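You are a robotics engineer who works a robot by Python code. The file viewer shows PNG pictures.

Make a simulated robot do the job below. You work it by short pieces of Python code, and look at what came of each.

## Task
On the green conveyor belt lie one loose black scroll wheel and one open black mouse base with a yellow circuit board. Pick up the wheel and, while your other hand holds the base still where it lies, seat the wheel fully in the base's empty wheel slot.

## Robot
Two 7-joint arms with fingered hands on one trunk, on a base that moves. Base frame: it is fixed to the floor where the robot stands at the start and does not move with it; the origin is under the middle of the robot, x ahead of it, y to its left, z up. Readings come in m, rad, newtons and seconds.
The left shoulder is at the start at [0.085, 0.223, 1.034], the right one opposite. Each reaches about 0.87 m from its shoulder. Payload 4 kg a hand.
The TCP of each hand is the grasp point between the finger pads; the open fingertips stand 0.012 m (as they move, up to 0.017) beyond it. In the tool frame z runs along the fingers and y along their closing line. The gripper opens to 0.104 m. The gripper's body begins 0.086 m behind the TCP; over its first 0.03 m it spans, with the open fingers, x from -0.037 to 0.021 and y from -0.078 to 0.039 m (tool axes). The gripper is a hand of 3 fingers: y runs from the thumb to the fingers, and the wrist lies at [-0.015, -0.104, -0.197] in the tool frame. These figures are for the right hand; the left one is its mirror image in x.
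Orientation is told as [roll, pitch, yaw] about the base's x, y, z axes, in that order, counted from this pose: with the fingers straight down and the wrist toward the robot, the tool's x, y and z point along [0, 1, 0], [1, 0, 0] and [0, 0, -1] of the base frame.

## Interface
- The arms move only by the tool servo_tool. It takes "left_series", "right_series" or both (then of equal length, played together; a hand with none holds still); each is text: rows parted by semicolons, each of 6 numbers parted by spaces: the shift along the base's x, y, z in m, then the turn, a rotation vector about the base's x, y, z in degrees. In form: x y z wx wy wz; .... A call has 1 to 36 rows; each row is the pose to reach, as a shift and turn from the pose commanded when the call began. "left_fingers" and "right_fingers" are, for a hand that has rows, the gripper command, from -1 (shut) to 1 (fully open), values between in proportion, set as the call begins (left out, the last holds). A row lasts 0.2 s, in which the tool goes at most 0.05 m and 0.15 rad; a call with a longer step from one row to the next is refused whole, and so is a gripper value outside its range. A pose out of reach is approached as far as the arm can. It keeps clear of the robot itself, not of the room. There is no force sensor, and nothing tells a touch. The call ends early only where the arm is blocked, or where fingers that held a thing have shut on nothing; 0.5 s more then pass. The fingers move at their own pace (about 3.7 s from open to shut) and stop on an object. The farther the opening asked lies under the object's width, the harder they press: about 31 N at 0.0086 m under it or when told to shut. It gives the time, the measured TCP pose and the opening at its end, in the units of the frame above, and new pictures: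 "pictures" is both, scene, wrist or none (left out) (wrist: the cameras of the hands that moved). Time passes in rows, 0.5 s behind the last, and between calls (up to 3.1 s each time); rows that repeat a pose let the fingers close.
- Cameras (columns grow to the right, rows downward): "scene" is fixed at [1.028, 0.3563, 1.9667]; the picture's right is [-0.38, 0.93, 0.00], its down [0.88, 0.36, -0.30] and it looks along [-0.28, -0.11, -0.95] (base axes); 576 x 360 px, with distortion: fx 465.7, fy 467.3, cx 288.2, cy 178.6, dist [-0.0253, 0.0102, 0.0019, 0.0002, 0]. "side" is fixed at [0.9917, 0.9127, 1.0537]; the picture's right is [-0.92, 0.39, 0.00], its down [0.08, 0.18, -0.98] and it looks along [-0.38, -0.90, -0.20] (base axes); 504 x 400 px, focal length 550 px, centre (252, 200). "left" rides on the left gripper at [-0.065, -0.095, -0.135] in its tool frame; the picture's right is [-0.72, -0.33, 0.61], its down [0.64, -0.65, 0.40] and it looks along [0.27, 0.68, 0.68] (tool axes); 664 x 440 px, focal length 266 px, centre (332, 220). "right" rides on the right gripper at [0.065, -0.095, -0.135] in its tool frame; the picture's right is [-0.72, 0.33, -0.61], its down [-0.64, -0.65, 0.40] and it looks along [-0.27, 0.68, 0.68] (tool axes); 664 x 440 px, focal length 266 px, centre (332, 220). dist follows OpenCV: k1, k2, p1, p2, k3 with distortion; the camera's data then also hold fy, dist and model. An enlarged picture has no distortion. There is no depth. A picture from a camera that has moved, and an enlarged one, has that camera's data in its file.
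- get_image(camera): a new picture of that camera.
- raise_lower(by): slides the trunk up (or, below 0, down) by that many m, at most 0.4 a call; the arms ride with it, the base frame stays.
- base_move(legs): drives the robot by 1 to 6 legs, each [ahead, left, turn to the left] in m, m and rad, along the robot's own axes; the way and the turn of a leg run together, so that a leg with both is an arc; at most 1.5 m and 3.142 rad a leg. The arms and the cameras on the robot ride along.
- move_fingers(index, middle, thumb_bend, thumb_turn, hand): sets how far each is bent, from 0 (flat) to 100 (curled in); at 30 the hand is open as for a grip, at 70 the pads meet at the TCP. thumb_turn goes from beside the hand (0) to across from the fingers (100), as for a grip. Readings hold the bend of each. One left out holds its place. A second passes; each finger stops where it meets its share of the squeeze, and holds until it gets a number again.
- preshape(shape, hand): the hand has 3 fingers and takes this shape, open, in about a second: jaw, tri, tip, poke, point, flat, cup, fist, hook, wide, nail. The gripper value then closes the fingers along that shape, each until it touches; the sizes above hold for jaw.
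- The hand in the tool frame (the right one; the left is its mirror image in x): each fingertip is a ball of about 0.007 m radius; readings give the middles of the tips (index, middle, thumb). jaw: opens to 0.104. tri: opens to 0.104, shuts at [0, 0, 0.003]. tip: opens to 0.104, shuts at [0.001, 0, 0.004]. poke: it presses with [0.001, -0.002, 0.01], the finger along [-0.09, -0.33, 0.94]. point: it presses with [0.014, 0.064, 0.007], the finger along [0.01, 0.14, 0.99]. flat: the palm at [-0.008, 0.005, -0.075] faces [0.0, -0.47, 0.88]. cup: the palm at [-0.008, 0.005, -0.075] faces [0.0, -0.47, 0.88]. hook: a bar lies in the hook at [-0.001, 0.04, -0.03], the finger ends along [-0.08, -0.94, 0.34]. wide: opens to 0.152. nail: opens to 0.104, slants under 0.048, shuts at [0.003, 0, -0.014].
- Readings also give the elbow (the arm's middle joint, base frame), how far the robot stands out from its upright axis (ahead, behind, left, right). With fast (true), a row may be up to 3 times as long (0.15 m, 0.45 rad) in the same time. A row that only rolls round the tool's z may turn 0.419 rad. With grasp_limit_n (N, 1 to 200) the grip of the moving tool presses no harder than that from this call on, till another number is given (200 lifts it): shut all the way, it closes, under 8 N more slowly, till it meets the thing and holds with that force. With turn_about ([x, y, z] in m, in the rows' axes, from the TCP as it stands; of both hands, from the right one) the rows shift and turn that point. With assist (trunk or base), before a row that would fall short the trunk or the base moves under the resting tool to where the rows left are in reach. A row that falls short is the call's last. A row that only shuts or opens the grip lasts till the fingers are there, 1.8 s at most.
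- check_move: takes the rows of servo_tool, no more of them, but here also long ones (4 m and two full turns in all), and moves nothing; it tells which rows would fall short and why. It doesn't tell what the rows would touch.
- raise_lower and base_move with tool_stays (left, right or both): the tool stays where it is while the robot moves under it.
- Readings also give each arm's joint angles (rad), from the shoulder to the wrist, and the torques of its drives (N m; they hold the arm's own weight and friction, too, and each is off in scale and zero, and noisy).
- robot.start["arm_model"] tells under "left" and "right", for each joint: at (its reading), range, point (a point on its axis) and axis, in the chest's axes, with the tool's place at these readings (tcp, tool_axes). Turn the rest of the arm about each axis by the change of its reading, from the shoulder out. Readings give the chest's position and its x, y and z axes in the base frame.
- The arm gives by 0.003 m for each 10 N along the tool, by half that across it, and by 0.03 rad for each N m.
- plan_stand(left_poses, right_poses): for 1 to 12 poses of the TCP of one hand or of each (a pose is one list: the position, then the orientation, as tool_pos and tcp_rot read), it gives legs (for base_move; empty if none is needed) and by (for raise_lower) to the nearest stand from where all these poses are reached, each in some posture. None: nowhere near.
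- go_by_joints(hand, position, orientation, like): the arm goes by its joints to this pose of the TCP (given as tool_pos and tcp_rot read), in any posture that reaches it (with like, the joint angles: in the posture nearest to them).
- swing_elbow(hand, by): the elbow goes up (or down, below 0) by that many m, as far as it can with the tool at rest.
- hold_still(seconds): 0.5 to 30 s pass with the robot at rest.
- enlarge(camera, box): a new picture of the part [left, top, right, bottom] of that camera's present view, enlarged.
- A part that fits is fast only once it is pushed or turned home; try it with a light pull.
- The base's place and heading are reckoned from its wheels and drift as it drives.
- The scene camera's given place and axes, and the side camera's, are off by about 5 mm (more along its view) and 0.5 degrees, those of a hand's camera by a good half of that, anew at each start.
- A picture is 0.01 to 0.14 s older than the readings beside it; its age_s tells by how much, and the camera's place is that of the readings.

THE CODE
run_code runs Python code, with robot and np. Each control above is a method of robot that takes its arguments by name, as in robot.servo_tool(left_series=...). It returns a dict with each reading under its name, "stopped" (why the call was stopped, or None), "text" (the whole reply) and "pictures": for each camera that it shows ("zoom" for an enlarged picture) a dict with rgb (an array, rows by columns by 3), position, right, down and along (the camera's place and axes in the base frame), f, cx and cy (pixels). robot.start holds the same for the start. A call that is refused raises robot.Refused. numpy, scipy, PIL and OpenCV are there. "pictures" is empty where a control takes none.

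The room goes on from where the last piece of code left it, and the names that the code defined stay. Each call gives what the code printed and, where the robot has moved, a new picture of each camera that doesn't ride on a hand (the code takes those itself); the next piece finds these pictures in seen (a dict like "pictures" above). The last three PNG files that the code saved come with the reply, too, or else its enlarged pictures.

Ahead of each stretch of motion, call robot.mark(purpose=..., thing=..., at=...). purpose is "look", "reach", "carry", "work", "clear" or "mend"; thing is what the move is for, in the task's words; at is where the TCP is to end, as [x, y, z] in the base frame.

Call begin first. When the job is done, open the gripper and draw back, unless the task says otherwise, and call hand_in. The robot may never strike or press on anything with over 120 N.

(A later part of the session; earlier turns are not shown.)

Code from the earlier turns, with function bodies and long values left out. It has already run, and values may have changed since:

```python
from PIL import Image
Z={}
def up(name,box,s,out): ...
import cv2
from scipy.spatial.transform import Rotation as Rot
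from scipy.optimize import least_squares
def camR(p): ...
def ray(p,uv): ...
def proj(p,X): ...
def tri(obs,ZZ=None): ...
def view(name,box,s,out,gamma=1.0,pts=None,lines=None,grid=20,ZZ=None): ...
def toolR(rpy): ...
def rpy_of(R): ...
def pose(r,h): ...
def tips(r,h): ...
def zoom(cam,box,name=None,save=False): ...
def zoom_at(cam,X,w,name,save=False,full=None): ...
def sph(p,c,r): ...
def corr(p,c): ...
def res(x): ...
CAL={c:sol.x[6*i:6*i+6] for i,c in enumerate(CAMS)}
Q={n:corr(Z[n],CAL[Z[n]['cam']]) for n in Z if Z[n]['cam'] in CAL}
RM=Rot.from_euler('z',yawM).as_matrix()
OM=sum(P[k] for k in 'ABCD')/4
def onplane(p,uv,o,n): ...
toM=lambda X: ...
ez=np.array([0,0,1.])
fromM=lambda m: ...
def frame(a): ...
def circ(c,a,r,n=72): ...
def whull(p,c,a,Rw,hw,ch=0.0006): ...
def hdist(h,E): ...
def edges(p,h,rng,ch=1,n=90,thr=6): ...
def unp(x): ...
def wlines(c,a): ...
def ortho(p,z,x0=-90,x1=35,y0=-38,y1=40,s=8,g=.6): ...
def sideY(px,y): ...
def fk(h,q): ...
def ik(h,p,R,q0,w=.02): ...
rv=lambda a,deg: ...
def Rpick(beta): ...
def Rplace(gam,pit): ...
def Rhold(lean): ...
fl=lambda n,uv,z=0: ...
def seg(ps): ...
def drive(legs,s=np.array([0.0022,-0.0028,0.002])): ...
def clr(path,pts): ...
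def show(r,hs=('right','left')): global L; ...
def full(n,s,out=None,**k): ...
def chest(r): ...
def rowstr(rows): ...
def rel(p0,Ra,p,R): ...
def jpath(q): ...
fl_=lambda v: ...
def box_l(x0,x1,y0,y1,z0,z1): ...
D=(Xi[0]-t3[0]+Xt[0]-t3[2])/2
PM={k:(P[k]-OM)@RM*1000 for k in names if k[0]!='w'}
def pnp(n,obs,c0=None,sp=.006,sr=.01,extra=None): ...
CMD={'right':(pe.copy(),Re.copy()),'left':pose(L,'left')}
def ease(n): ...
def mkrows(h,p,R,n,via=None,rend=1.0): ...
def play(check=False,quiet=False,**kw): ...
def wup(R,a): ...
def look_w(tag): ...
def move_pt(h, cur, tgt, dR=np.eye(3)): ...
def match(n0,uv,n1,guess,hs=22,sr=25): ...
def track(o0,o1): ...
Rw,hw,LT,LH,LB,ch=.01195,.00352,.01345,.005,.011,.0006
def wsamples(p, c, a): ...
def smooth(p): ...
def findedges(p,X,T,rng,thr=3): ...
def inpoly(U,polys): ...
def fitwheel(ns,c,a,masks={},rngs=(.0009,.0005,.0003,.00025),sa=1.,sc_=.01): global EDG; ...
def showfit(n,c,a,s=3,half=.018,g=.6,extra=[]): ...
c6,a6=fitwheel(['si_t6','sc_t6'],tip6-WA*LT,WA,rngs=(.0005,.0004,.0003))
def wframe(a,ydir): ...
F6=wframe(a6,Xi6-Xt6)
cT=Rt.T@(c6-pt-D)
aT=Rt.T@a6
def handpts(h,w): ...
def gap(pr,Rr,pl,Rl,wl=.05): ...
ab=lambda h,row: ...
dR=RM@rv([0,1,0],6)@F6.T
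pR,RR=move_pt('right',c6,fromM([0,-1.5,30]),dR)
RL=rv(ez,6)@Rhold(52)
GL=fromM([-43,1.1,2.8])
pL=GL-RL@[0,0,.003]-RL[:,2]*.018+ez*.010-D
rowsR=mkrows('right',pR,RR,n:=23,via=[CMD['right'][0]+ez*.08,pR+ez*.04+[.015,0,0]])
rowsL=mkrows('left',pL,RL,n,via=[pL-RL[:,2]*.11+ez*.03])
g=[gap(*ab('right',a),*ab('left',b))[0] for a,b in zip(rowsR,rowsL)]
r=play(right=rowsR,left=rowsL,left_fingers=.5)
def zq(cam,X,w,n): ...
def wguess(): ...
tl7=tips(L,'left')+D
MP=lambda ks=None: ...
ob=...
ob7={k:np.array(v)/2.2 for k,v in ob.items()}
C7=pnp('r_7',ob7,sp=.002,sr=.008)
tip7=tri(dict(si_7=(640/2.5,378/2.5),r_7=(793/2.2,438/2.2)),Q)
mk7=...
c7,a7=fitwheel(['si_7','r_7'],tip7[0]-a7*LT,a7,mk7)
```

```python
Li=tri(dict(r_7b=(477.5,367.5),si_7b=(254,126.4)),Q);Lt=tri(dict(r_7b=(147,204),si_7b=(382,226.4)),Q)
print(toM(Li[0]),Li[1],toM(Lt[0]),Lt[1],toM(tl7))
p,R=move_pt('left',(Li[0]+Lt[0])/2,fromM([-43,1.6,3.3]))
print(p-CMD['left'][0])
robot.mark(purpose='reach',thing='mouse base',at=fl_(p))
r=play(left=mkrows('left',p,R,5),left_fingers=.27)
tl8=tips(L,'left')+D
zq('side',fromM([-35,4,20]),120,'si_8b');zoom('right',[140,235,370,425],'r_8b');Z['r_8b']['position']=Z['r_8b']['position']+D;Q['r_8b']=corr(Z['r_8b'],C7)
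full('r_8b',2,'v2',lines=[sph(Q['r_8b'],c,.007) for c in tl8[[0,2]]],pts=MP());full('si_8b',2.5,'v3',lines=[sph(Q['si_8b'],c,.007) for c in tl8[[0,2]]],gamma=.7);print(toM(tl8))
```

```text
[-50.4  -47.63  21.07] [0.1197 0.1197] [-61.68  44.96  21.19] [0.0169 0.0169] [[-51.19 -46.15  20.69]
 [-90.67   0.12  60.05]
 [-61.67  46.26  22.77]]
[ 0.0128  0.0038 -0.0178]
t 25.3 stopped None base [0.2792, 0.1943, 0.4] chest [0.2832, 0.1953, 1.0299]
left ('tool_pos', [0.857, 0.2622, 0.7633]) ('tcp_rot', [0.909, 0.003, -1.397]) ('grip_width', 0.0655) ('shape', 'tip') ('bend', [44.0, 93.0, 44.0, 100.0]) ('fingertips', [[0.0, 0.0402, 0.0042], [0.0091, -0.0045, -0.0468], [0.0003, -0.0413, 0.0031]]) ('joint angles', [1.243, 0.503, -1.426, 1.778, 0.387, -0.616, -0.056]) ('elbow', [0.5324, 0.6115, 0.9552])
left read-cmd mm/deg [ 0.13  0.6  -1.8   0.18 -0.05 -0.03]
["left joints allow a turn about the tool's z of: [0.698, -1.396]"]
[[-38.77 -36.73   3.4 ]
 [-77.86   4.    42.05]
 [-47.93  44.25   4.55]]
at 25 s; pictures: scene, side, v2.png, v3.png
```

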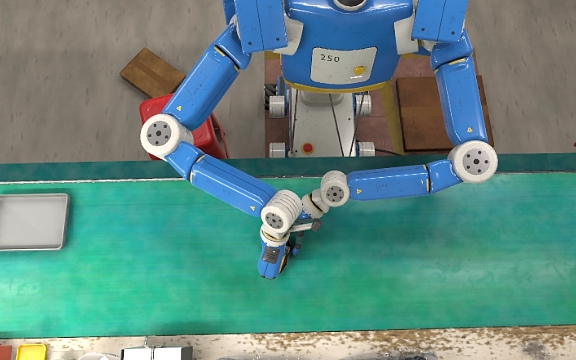

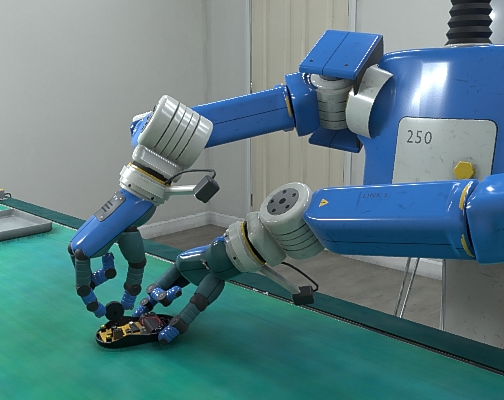

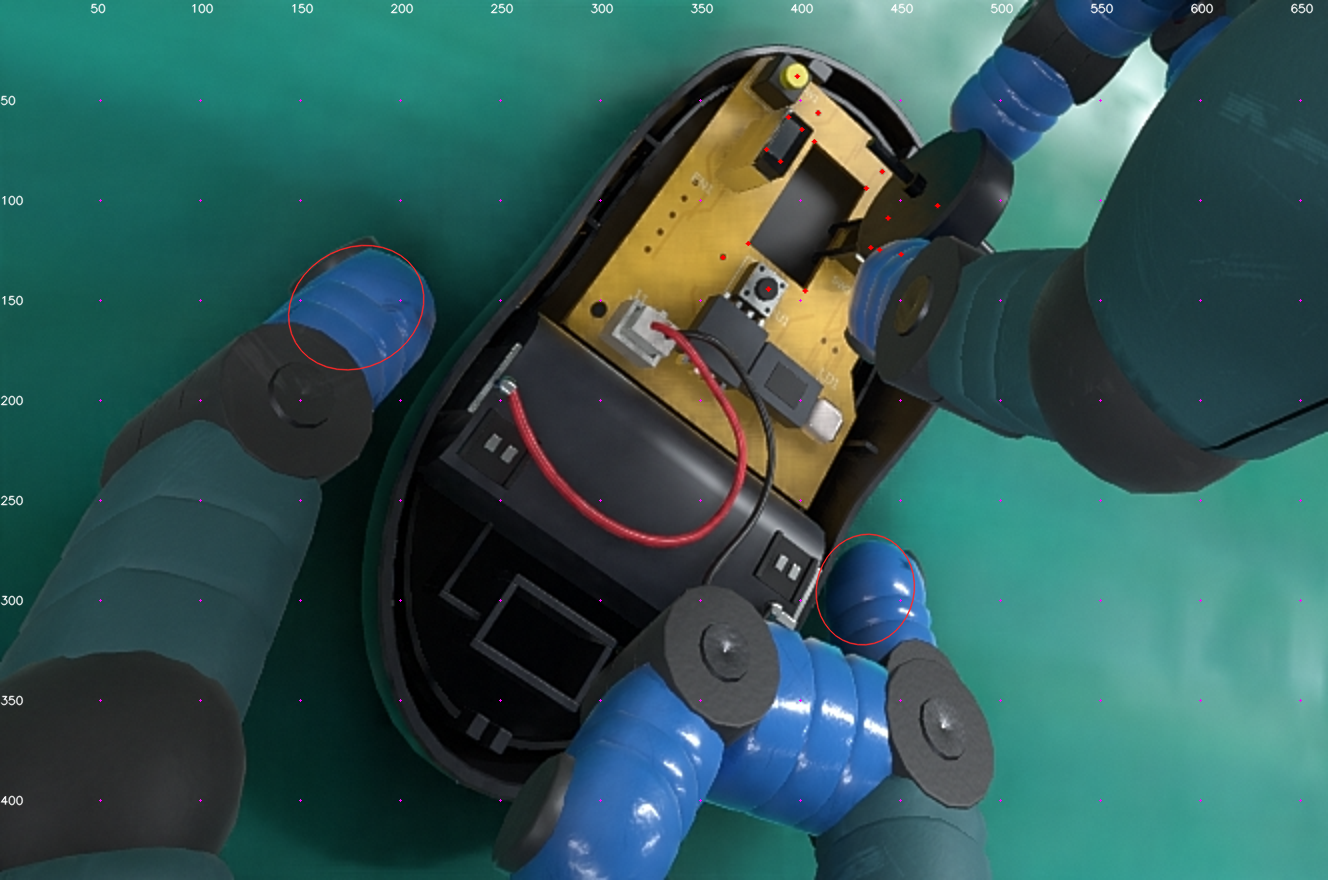

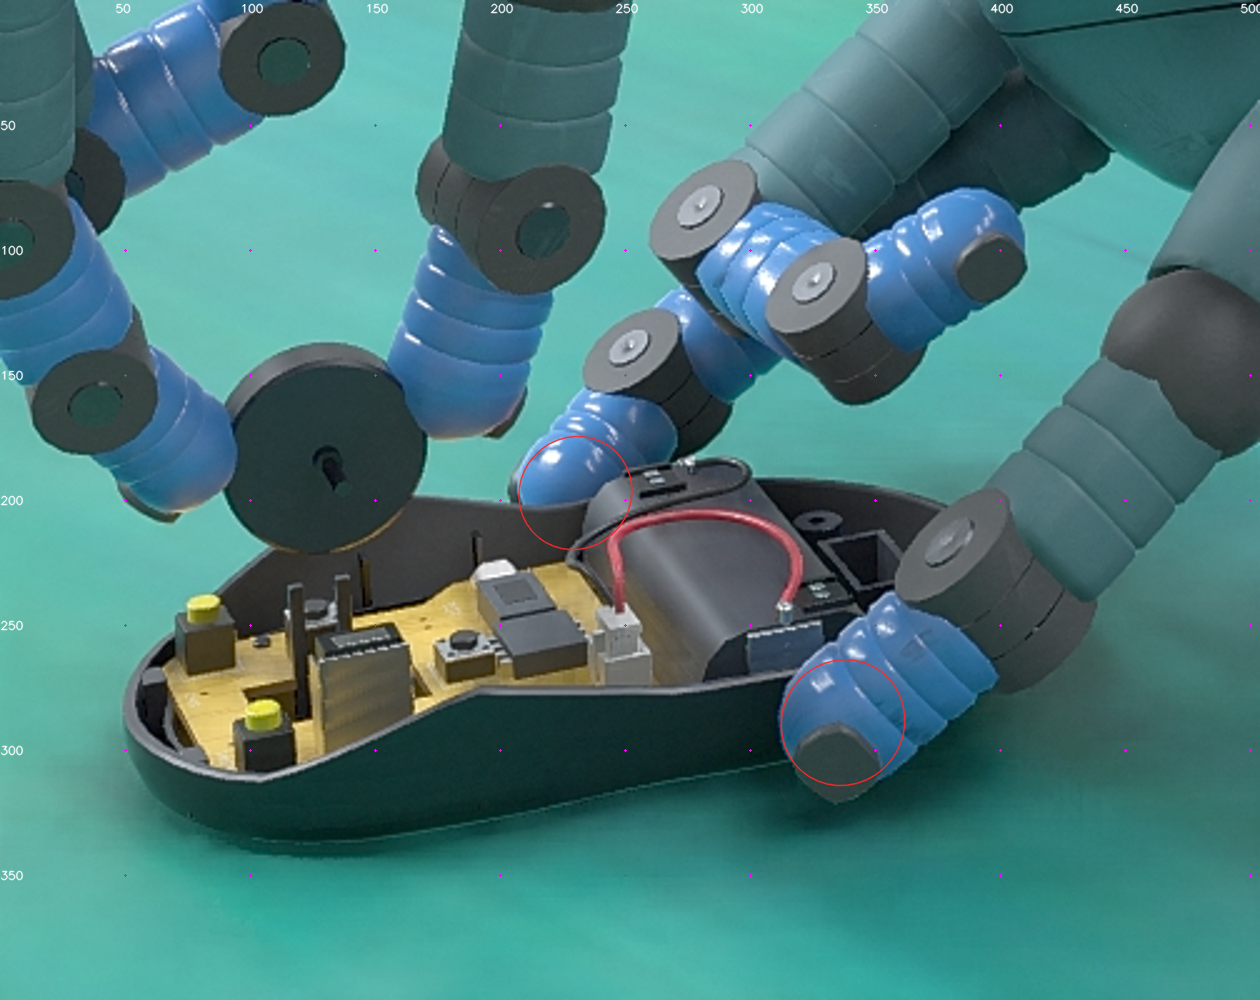

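```python
Li=tri(dict(r_8b=(437,296),si_8b=(228.5,196)),Q);Lt=tri(dict(r_8b=(181.5,156.5),si_8b=(337.5,291)),Q)
print(toM(Li[0]),Li[1],toM(Lt[0]),Lt[1]);show(L,['right'])
for i,v in enumerate([(-19.96,18.08),(-16.98,18.09),(-13.97,18.12),(-10.99,18.1)]):PM['r%d'%i]=np.array(v+(0,))
BOX={'right':[236,236,356,316],'side':[84,298,150,350]}
def zb(cam,n,c=None,box=None):
    zoom(cam,box or BOX[cam],n)
    if cam in('left','right'): Z[n]['position']=np.array(Z[n]['position'])+D
    Q[n]=corr(Z[n],CAL[cam] if c is None else c);return Q[n]
zb('side','si_8');zb('right','r_8',C7)
print([(Z[n]['f'],Z[n]['cx'],Z[n]['cy']) for n in('r_7','r_8','si_7','si_8')])
def remask(mk,n0,n1,c0,c1):
    s=Q[n1]['f']/Q[n0]['f'];return [(m-proj(Q[n0],c0)[0])*s+proj(Q[n1],c1)[0] for m in mk[n0]]
mk={'r_8':remask(mk7,'r_7','r_8',c7,c7),'si_8':remask(mk7,'si_7','si_8',c7,c7)}
c8,a8=fitwheel(['si_8','r_8'],c7,a7,mk);print(toM(c8),a8@RM,'tip',toM(c8+a8*LT))
Image.fromarray(np.hstack([showfit(n,c8,a8) for n in('si_8','r_8')])).save('v1.png')
def rcrop(n,box=(285,235,355,320),s=7):
    p=Z[n];k=p['f']/265.5;M=np.array([[k/s,0,p['cx']+(box[0]-332)*k],[0,k/s,p['cy']+(box[1]-220)*k]])
    return cv2.warpAffine(((p['rgb']/255.)**.6*255).astype(np.uint8),M,((box[2]-box[0])*s,(box[3]-box[1])*s),flags=cv2.INTER_CUBIC|cv2.WARP_INVERSE_MAP)
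Image.fromarray(np.hstack([rcrop(n) for n in('r_t6','r_7','r_8')])).save('v2.png')
```

```text
[-38.53 -38.27   3.3 ] [0.1108 0.1108] [-48.11  43.22   3.49] [0.1827 0.1827]
t 25.3 stopped None base [0.2792, 0.1943, 0.4] chest [0.2832, 0.1953, 1.0299]
right ('tool_pos', [0.9033, 0.2583, 0.7935]) ('tcp_rot', [-0.086, 0.088, 0.088]) ('grip_width', 0.02) ('shape', 'tip') ('bend', [63.0, 100.0, 63.0, 100.0]) ('fingertips', [[0.0011, 0.0166, 0.0035], [-0.0085, -0.0033, -0.0584], [0.0007, -0.0172, 0.0028]]) ('joint angles', [1.038, 0.929, -0.946, 1.852, 0.808, -1.628, 1.288]) ('elbow', [0.7502, -0.061, 0.969])
[(1460.5, 535.5, -55.0), (1460.5, 530.0, -88.0), (4196.1, 1290.5, -724.0), (4196.1, 1282.9, -746.9)]
fit n 179 inl 172 med 0.27
[-0.38 -3.44 29.27] [0.0361 0.9993 0.0048] tip [ 0.11 10.   29.34]
at 25 s; pictures: v1.png, v2.png
```

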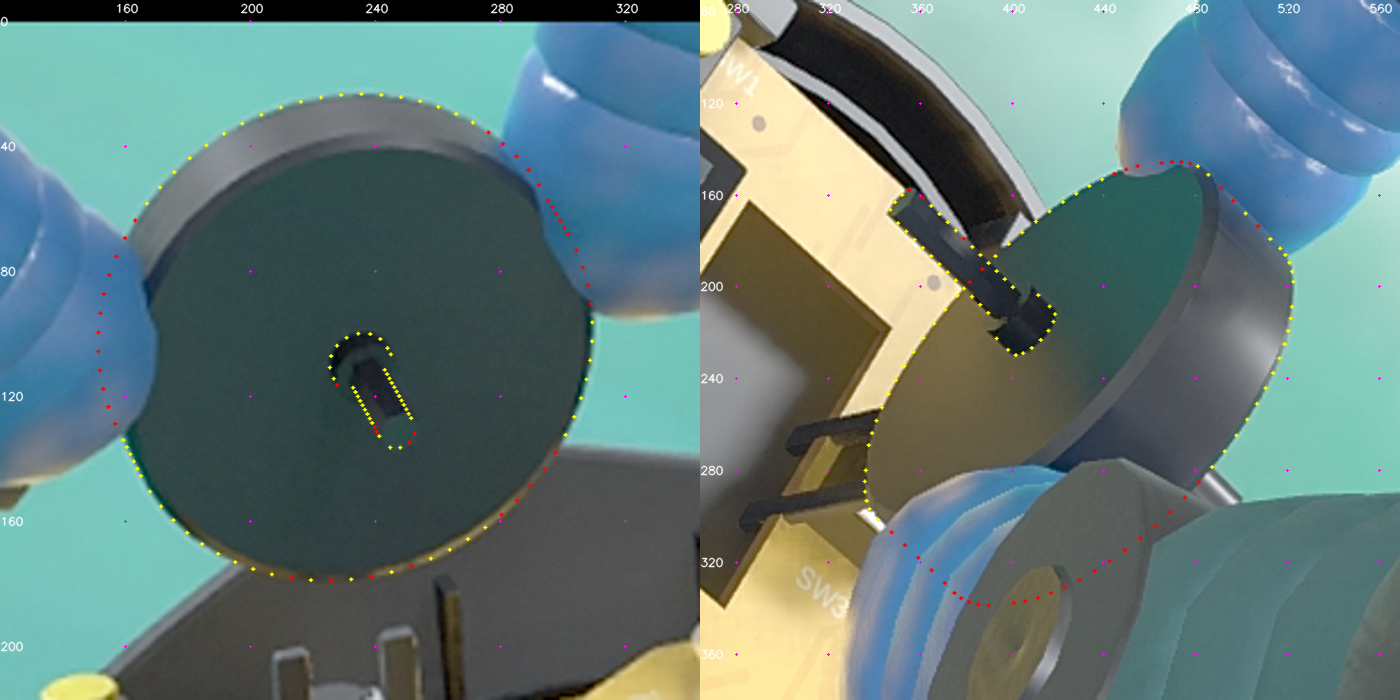

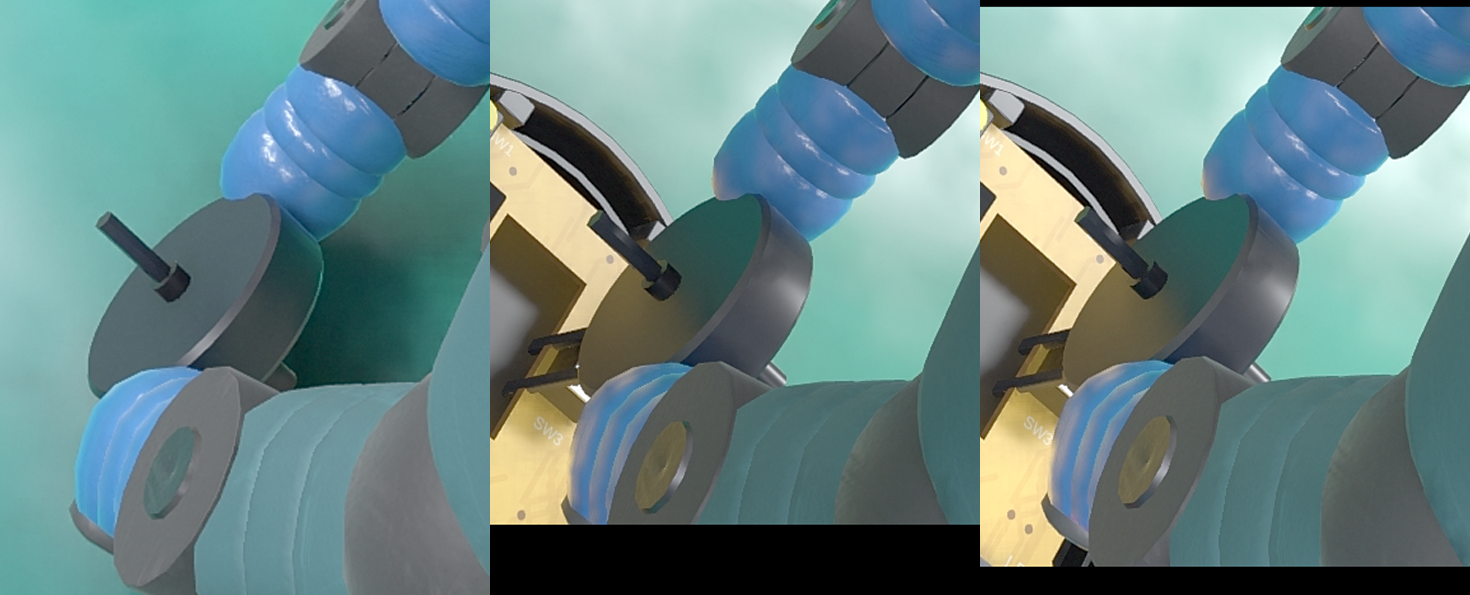

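```python
robot.mark(purpose='work',thing='mouse base',at=fl_(CMD['left'][0]))
row=np.r_[RM@[0,-.0007,-.0003],0,0,0]
r=play(left=np.array([row]*5),left_fingers=-1,grasp_limit_n=7.5);show(L,['right'])
zb('side','si_9');zb('right','r_9',C7);zq('side',fromM([-35,4,20]),120,'si_9b');zb('right','r_9b',C7,[140,235,370,425])
full('r_9b',2,'v2',pts=MP());full('si_9b',2.5,'v3',pts=MP(),gamma=.7)
Image.fromarray(np.hstack([rcrop(n) for n in('r_7','r_8','r_9')])).save('v1.png')
```

```text
t 27.1 stopped None base [0.2792, 0.1943, 0.4] chest [0.2831, 0.1954, 1.0299]
left ('tool_pos', [0.858, 0.2594, 0.7635]) ('tcp_rot', [0.909, 0.002, -1.395]) ('grip_width', 0.0547) ('shape', 'tip') ('bend', [49.0, 100.0, 48.0, 100.0]) ('fingertips', [[-0.0003, 0.0339, 0.004], [0.0095, -0.0034, -0.0565], [0.0008, -0.0362, 0.0034]]) ('joint angles', [1.241, 0.501, -1.426, 1.775, 0.386, -0.618, -0.056]) ('elbow', [0.5312, 0.6085, 0.9528])
left read-cmd mm/deg [ 1.08 -1.5  -1.3   0.13 -0.06  0.09]
["left joints allow a turn about the tool's z of: [0.698, -1.396]"]
t 27.1 stopped None base [0.2792, 0.1943, 0.4] chest [0.2831, 0.1954, 1.0299]
right ('tool_pos', [0.9033, 0.2584, 0.7936]) ('tcp_rot', [-0.086, 0.088, 0.088]) ('grip_width', 0.02) ('shape', 'tip') ('bend', [63.0, 100.0, 63.0, 100.0]) ('fingertips', [[0.0011, 0.0166, 0.0035], [-0.0085, -0.0033, -0.0584], [0.0007, -0.0172, 0.0028]]) ('joint angles', [1.038, 0.929, -0.946, 1.852, 0.808, -1.628, 1.288]) ('elbow', [0.7502, -0.061, 0.969])
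at 27 s; pictures: scene, side, v2.png, v3.png, v1.png
```

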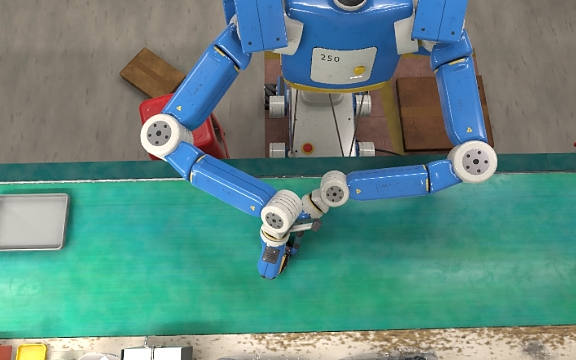

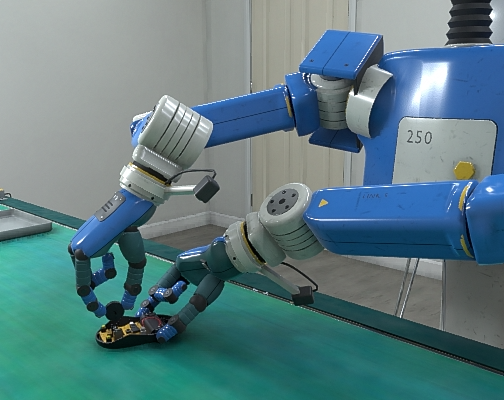

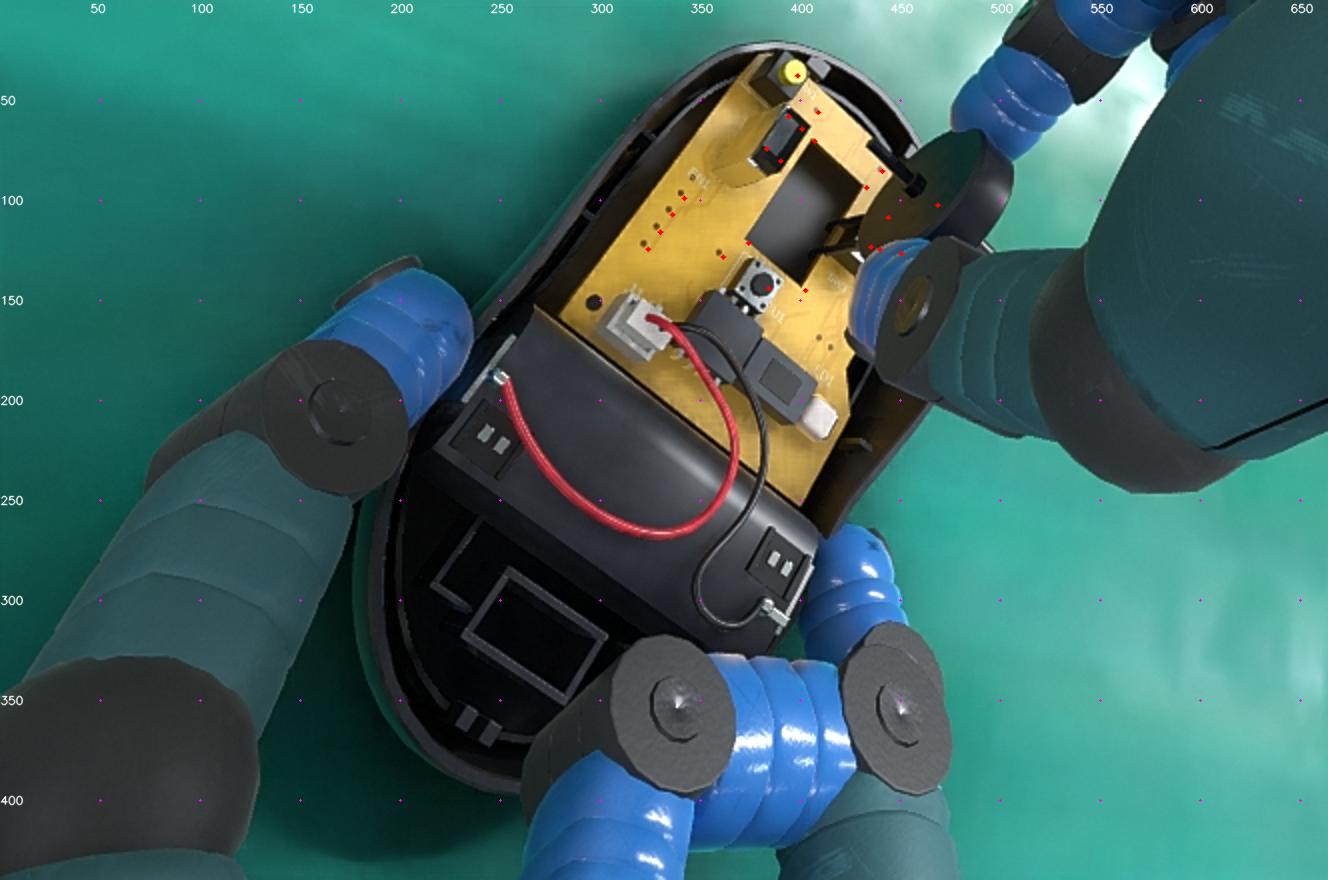

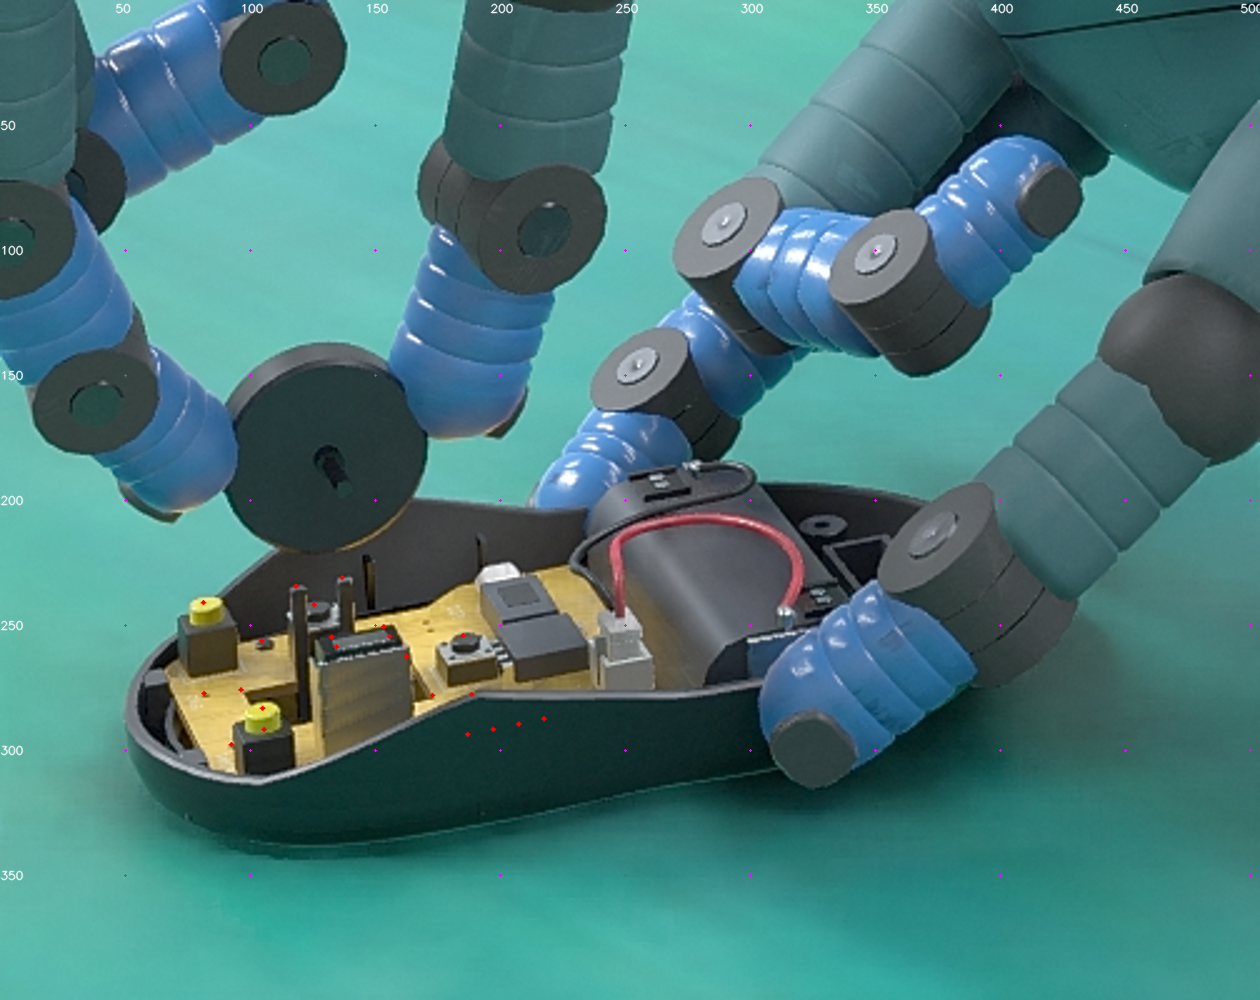

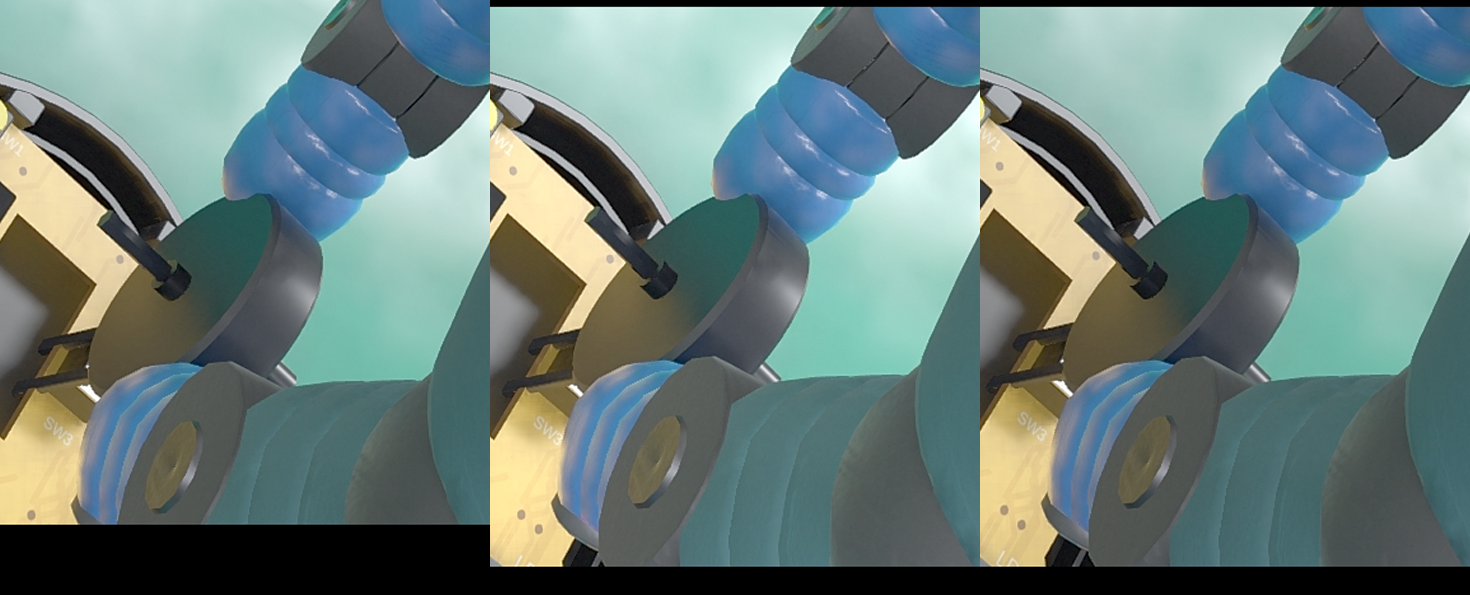

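```python
def lmatch(n0,n1,m,hs,sr):
    X=fromM(m);q0,q1=Q[n0],Q[n1];u1=proj(q1,X)[0]
    g=np.arange(-hs,hs+1);U=np.stack(np.meshgrid(g+u1[0],g+u1[1]),-1).reshape(-1,2)
    nrm=ez if Z[n1]['cam']=='right' else np.array(q1['along'])
    d=np.c_[(U-[q1['cx'],q1['cy']])/q1['f'],np.ones(len(U))]@camR(q1).T;Y=q1['position']+d*((X-q1['position'])@nrm/(d@nrm))[:,None]
    u0=(proj(q0,Y)-.5).astype(np.float32).reshape(len(g),len(g),2)
    pr=lambda p:((p['rgb']/255.)**.6).astype(np.float32)
    T=cv2.remap(pr(q0),u0[...,0],u0[...,1],cv2.INTER_CUBIC);W=cv2.getRectSubPix(pr(q1),(2*(hs+sr)+1,)*2,(u1[0]-.5,u1[1]-.5))
    m=cv2.matchTemplate(W,T,cv2.TM_CCOEFF_NORMED);j,i=np.unravel_index(m[1:-1,1:-1].argmax(),m[1:-1,1:-1].shape);i+=1;j+=1
    sub=lambda a,b,c:np.clip(.5*(a-c)/(a-2*b+c-1e-9),-1,1)
    return u1+[i-sr+sub(*m[j,i-1:i+2]),j-sr+sub(*m[j-1:j+2,i])],m[j,i]
PM.update(ecb=np.array([-4.4,11.9,13.]),ecf=np.array([4.4,11.9,13.]),ebb=np.array([-5.,16.5,11.8]),ebf=np.array([5.,16.5,11.8]),icf=np.array([-19.2,6.6,3.]),peak=np.array([-9.2,32,11.75]),conn=np.array([-30.3,14,9.3]),peg2=np.array([-30,19.1,.5]))
LM={'right':dict(sw1=20,sw4=16,B=12,C=12,v1=8,v3=9,r0=9,r1=9,r2=9,r3=9,eob=16,eof=12,ecb=12,ecf=12),'side':dict(sw1=18,sw2=16,sw4=16,pb=10,pf=10,ebb=16,ebf=16,B=10,D=10,peg=10,icf=16,peak=16,conn=18)}
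REF={'right':'r_7','side':'si_7'};CC={'right':C7.copy(),'side':CAL['side'].copy()}
def register(n,first=28,skip=()):
    cam=Z[n]['cam'];c0=CC[cam].copy();c=c0.copy();Q[n]=corr(Z[n],c);X0=fromM([0,8,8])
    d0=(X0-Q[n]['position'])@camR(Q[n])
    for it,sr in enumerate((first,6,4)):
        ks=[k for k in LM[cam] if k not in skip and not(it==0 and k[0]=='r')]
        ms={k:lmatch(REF[cam],n,PM[k],LM[cam][k],sr) for k in ks};ks=[k for k in ks if ms[k][1]>(.8 if it else .75)]
        X=np.array([fromM(PM[k]) for k in ks]);U=np.array([ms[k][0] for k in ks])
        def f(c):
            q=corr(Z[n],c);d=(X0-q['position'])@camR(q)
            e=(proj(q,X)-U)/.4;w=1/np.sqrt(1+np.linalg.norm(e,axis=1)/1.5)
            return np.r_[(e*w[:,None]).ravel(),(d-d0)/.002,(c-c0)[3:]/(.012 if it else .004)]
        c=least_squares(f,c,x_scale=.001).x;Q[n]=corr(Z[n],c)
    e=np.linalg.norm(proj(Q[n],X)-U,axis=1);print(n,{k:round(float(v),1) for k,v in zip(ks,e)},'drot',np.degrees(camR(Z[n])@(c-c0)[3:]).round(2))
    CC[cam]=c;return c
WS={}
def measure(tag,pred=None,take=True,skip=(),xm={},sa=.03):
    global cW,aW,cCam,aCam
    ns=['si_'+tag,'r_'+tag]
    if take: zb('side',ns[0]);zb('right',ns[1])
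    for n in ns:register(n,skip=skip)
    q=Q[ns[1]];c=q['position']+camR(q)@cCam;a=camR(q)@aCam
    mk={n:remask(mk7,n0,n,c7,c) for n,n0 in zip(ns,('si_7','r_7'))}
    for n in ns:
        for b in[(-5.8,5.8,11.5,17,-8,13.5),(8.7,15.2,13.8,20.4,-8,8.2),(-30,20,5.8,40,-30,.3)]:
            u=proj(Q[n],np.vstack(box_l(*b))).astype(np.float32);mk[n].append(cv2.convexHull(u)[:,0])
    cW,aW=fitwheel(ns,c,a,mk,rngs=(.0006,.0004,.0003,.00025),sa=sa)
    c2=(cW-q['position'])@camR(q);a2=aW@camR(q);print('in-hand change mm',(camR(q)@(c2-cCam)@RM*1000).round(2),'deg',np.degrees(camR(q)@(a2-aCam)@RM).round(2))
    cCam,aCam=c2,a2;WS[tag]=(cW.copy(),aW.copy(),CMD['right'])
    print('centre',toM(cW),'tip',toM(cW+aW*LT),'fork pt',toM(cW-aW*.0055),'axis deg x,z',np.degrees(aW@RM)[[0,2]].round(2))
    hole=[fromM([[x,11.7,z] for x,z in[(-1.2,7.3),(1.2,7.3),(1.2,9.7),(-1.2,9.7),(-1.2,7.3)]]),fromM([[-4.4,11.7,13],[4.4,11.7,13]])]
    Image.fromarray(np.hstack([showfit(n,cW,aW,half=.022,extra=hole) for n in ns])).save('v1.png')
q=Q['r_8'];cCam=(c8-q['position'])@camR(q);aCam=a8@camR(q)
measure('9',take=False)
```

```text
si_9 {'sw1': 0.1, 'sw2': 0.1, 'sw4': 0.1, 'pb': 0.1, 'pf': 0.1, 'ebb': 0.2, 'ebf': 0.1, 'B': 0.2, 'D': 0.3, 'peg': 0.1, 'icf': 0.3, 'peak': 0.2, 'conn': 0.2} drot [0.01 0.05 0.49]
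r_9 {'sw1': 0.1, 'sw4': 0.1, 'B': 0.1, 'C': 0.3, 'v1': 0.2, 'v3': 0.0, 'r0': 0.1, 'r1': 0.0, 'r2': 0.0, 'r3': 0.0, 'eob': 0.0, 'eof': 0.1, 'ecb': 0.1, 'ecf': 0.0} drot [-0.2   0.04  0.59]
fit n 179 inl 169 med 0.26
in-hand change mm [ 0.02 -0.02 -0.02] deg [-0.13  0.    0.01]
centre [-0.4  -4.14 29.37] tip [-0.08  9.31 29.39] fork pt [-0.53 -9.64 29.37] axis deg x,z [1.35 0.09]
at 27 s; pictures: v1.png
```

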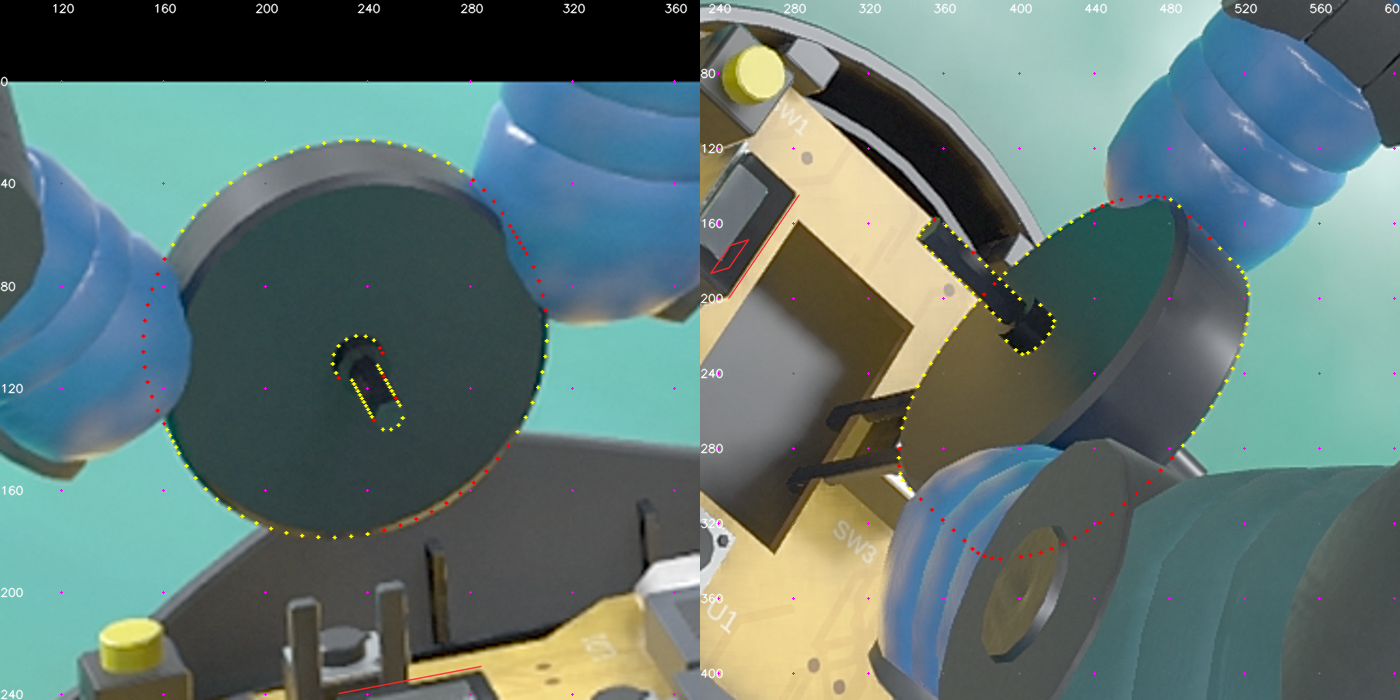

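```python
RB=rv(ez,-.5)
def wheel_to(m,n,axis=None,via=None,hold=0,**kw):
    p0,Ra=CMD['right'];dR=np.eye(3)
    if axis is not None:
        b=RM@np.array(axis,float);b/=np.linalg.norm(b);dR=Rot.from_rotvec(RB@np.cross(aW,b)).as_matrix()
    off=Ra@cT;f=lambda m:p0+RB@(fromM(m)-cW)+off-dR@off
    rows=mkrows('right',f(m),dR@Ra,n,via=None if via is None else [f(v) for v in via])
    if hold: rows=np.vstack([rows]+[rows[-1:]]*hold)
    print('move',(rows[-1,:3]@RM*1000).round(2),rows[-1,3:].round(2))
    return play(right=rows,**kw)
seat=CMD['right'][0]+fromM([0,1.2,8.5])-cW
robot.mark(purpose='carry',thing='scroll wheel',at=fl_(seat))
wheel_to([0,-1.1,16.3],7,axis=[0,1,0],via=[[0,-.8,28]])
BOX['side']=[84,300,150,352];BOX['right']=[250,226,360,316]
CC['right']=C7.copy()
measure('10')
```

```text
move [  0.44   3.08 -13.07] [-0.09 -0.01  1.35]
t 29.3 stopped None base [0.2792, 0.1943, 0.4] chest [0.2831, 0.1954, 1.0299]
right ('tool_pos', [0.9058, 0.2617, 0.7806]) ('tcp_rot', [-0.086, 0.09, 0.106]) ('grip_width', 0.0193) ('shape', 'tip') ('bend', [63.0, 100.0, 63.0, 100.0]) ('fingertips', [[-0.0006, 0.0162, 0.0036], [-0.0085, -0.0033, -0.0584], [0.0005, -0.0158, 0.0028]]) ('joint angles', [1.025, 0.915, -0.958, 1.834, 0.789, -1.6, 1.276]) ('elbow', [0.7491, -0.0571, 0.964])
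right read-cmd mm/deg [ 1.29 -0.24 -0.16  0.04  0.24 -0.4 ]
["right joints allow a turn about the tool's z of: [2.269, -2.967]"]
si_10 {'sw1': 0.4, 'sw4': 0.3, 'ebb': 0.3, 'ebf': 0.3, 'B': 0.3, 'D': 0.2, 'icf': 0.0, 'peak': 0.7, 'conn': 0.2} drot [ 0.1  -0.15 -0.12]
r_10 {'sw4': 0.2, 'B': 0.1, 'v1': 0.1, 'v3': 0.0, 'r0': 0.0, 'r1': 0.1, 'r2': 0.0, 'r3': 0.0, 'eob': 0.1, 'eof': 0.1, 'ecf': 0.3} drot [0.21 0.07 0.28]
fit n 171 inl 162 med 0.32
in-hand change mm [ 0.27 -0.5  -0.07] deg [ 0.4  -0.   -0.31]
centre [ 0.9  -1.21 16.43] tip [ 1.14 12.24 16.5 ] fork pt [ 0.79 -6.71 16.41] axis deg x,z [1.05 0.28]
at 29 s; pictures: scene, side, v1.png
```

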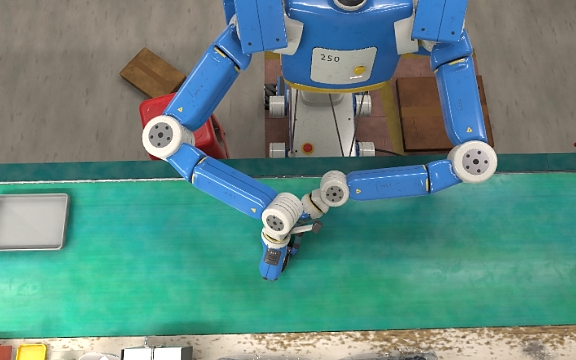

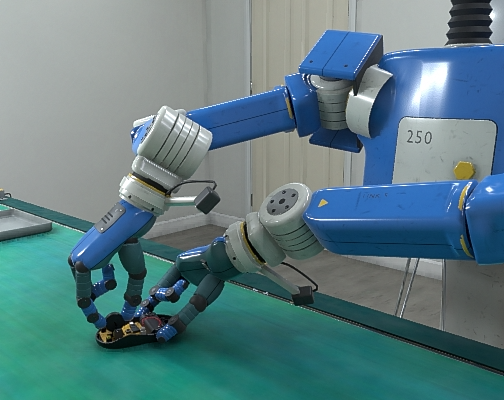

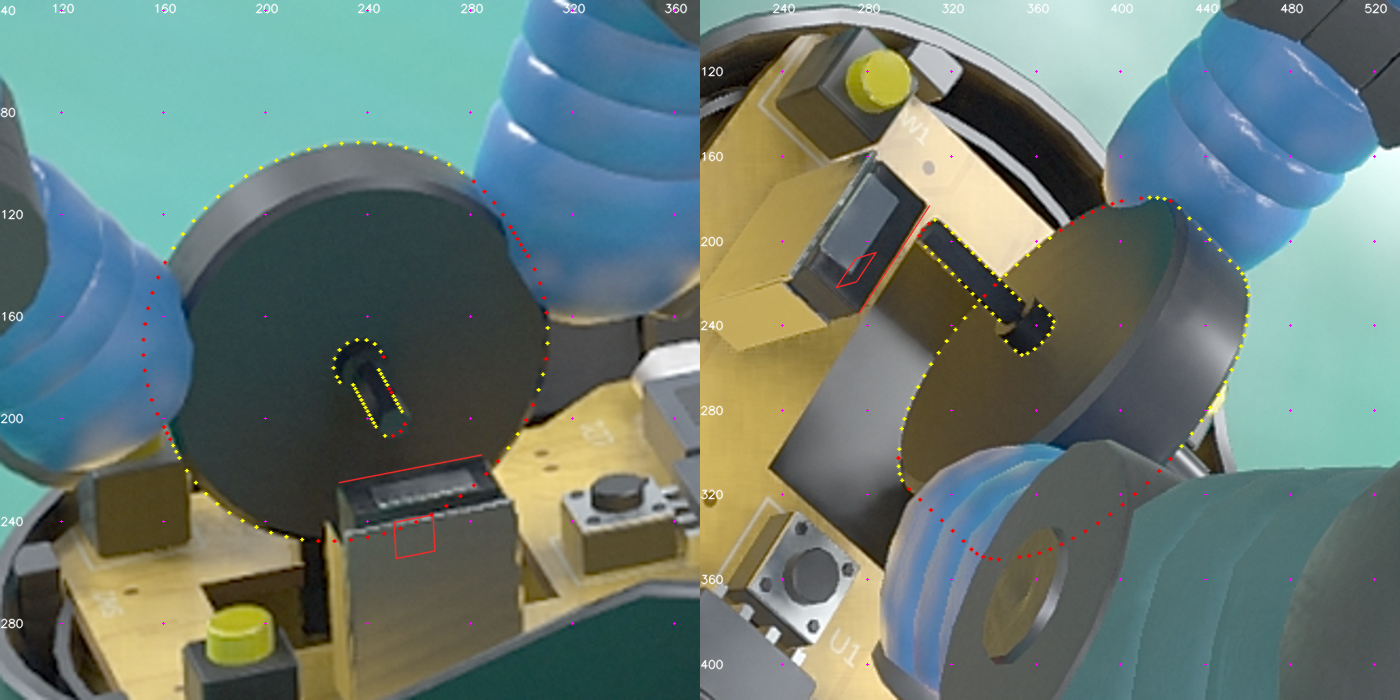

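```python
wheel_to([0,-2.12,15.0],3,axis=[0,1,0])
measure('11')
Image.fromarray(np.hstack([rcrop(n) for n in('r_9','r_10','r_11')])).save('v2.png')
```

```text
move [-0.89 -0.85 -1.43] [-0.28 -0.02  1.05]
t 30.2 stopped None base [0.2792, 0.1943, 0.4] chest [0.2831, 0.1953, 1.0299]
right ('tool_pos', [0.9044, 0.2611, 0.7799]) ('tcp_rot', [-0.091, 0.089, 0.133]) ('grip_width', 0.0192) ('shape', 'tip') ('bend', [62.0, 100.0, 63.0, 100.0]) ('fingertips', [[-0.0006, 0.0162, 0.0036], [-0.0085, -0.0033, -0.0584], [-0.0004, -0.0161, 0.0022]]) ('joint angles', [1.021, 0.92, -0.962, 1.841, 0.791, -1.59, 1.253]) ('elbow', [0.7471, -0.0629, 0.9609])
right read-cmd mm/deg [0.72 0.07 0.57 0.04 0.17 0.12]
["right joints allow a turn about the tool's z of: [2.269, -2.967]"]
si_11 {'sw1': 0.4, 'sw4': 0.3, 'ebb': 0.4, 'ebf': 0.1, 'B': 0.4, 'D': 0.2, 'icf': 0.0, 'peak': 0.5, 'conn': 0.1} drot [ 0.01  0.01 -0.02]
r_11 {'B': 0.4, 'C': 0.6, 'v3': 0.2, 'r0': 0.2, 'r1': 0.1, 'r2': 0.1, 'r3': 0.2, 'eob': 0.1, 'eof': 0.3, 'ecf': 0.3} drot [0.15 0.21 0.43]
fit n 169 inl 154 med 0.39
in-hand change mm [ 0.32 -0.19  0.14] deg [-0.41 -0.01 -0.38]
centre [ 0.02 -1.93 15.29] tip [-0.24 11.52 15.22] fork pt [ 0.13 -7.43 15.31] axis deg x,z [-1.12 -0.28]
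at 30 s; pictures: scene, side, v1.png, v2.png
```

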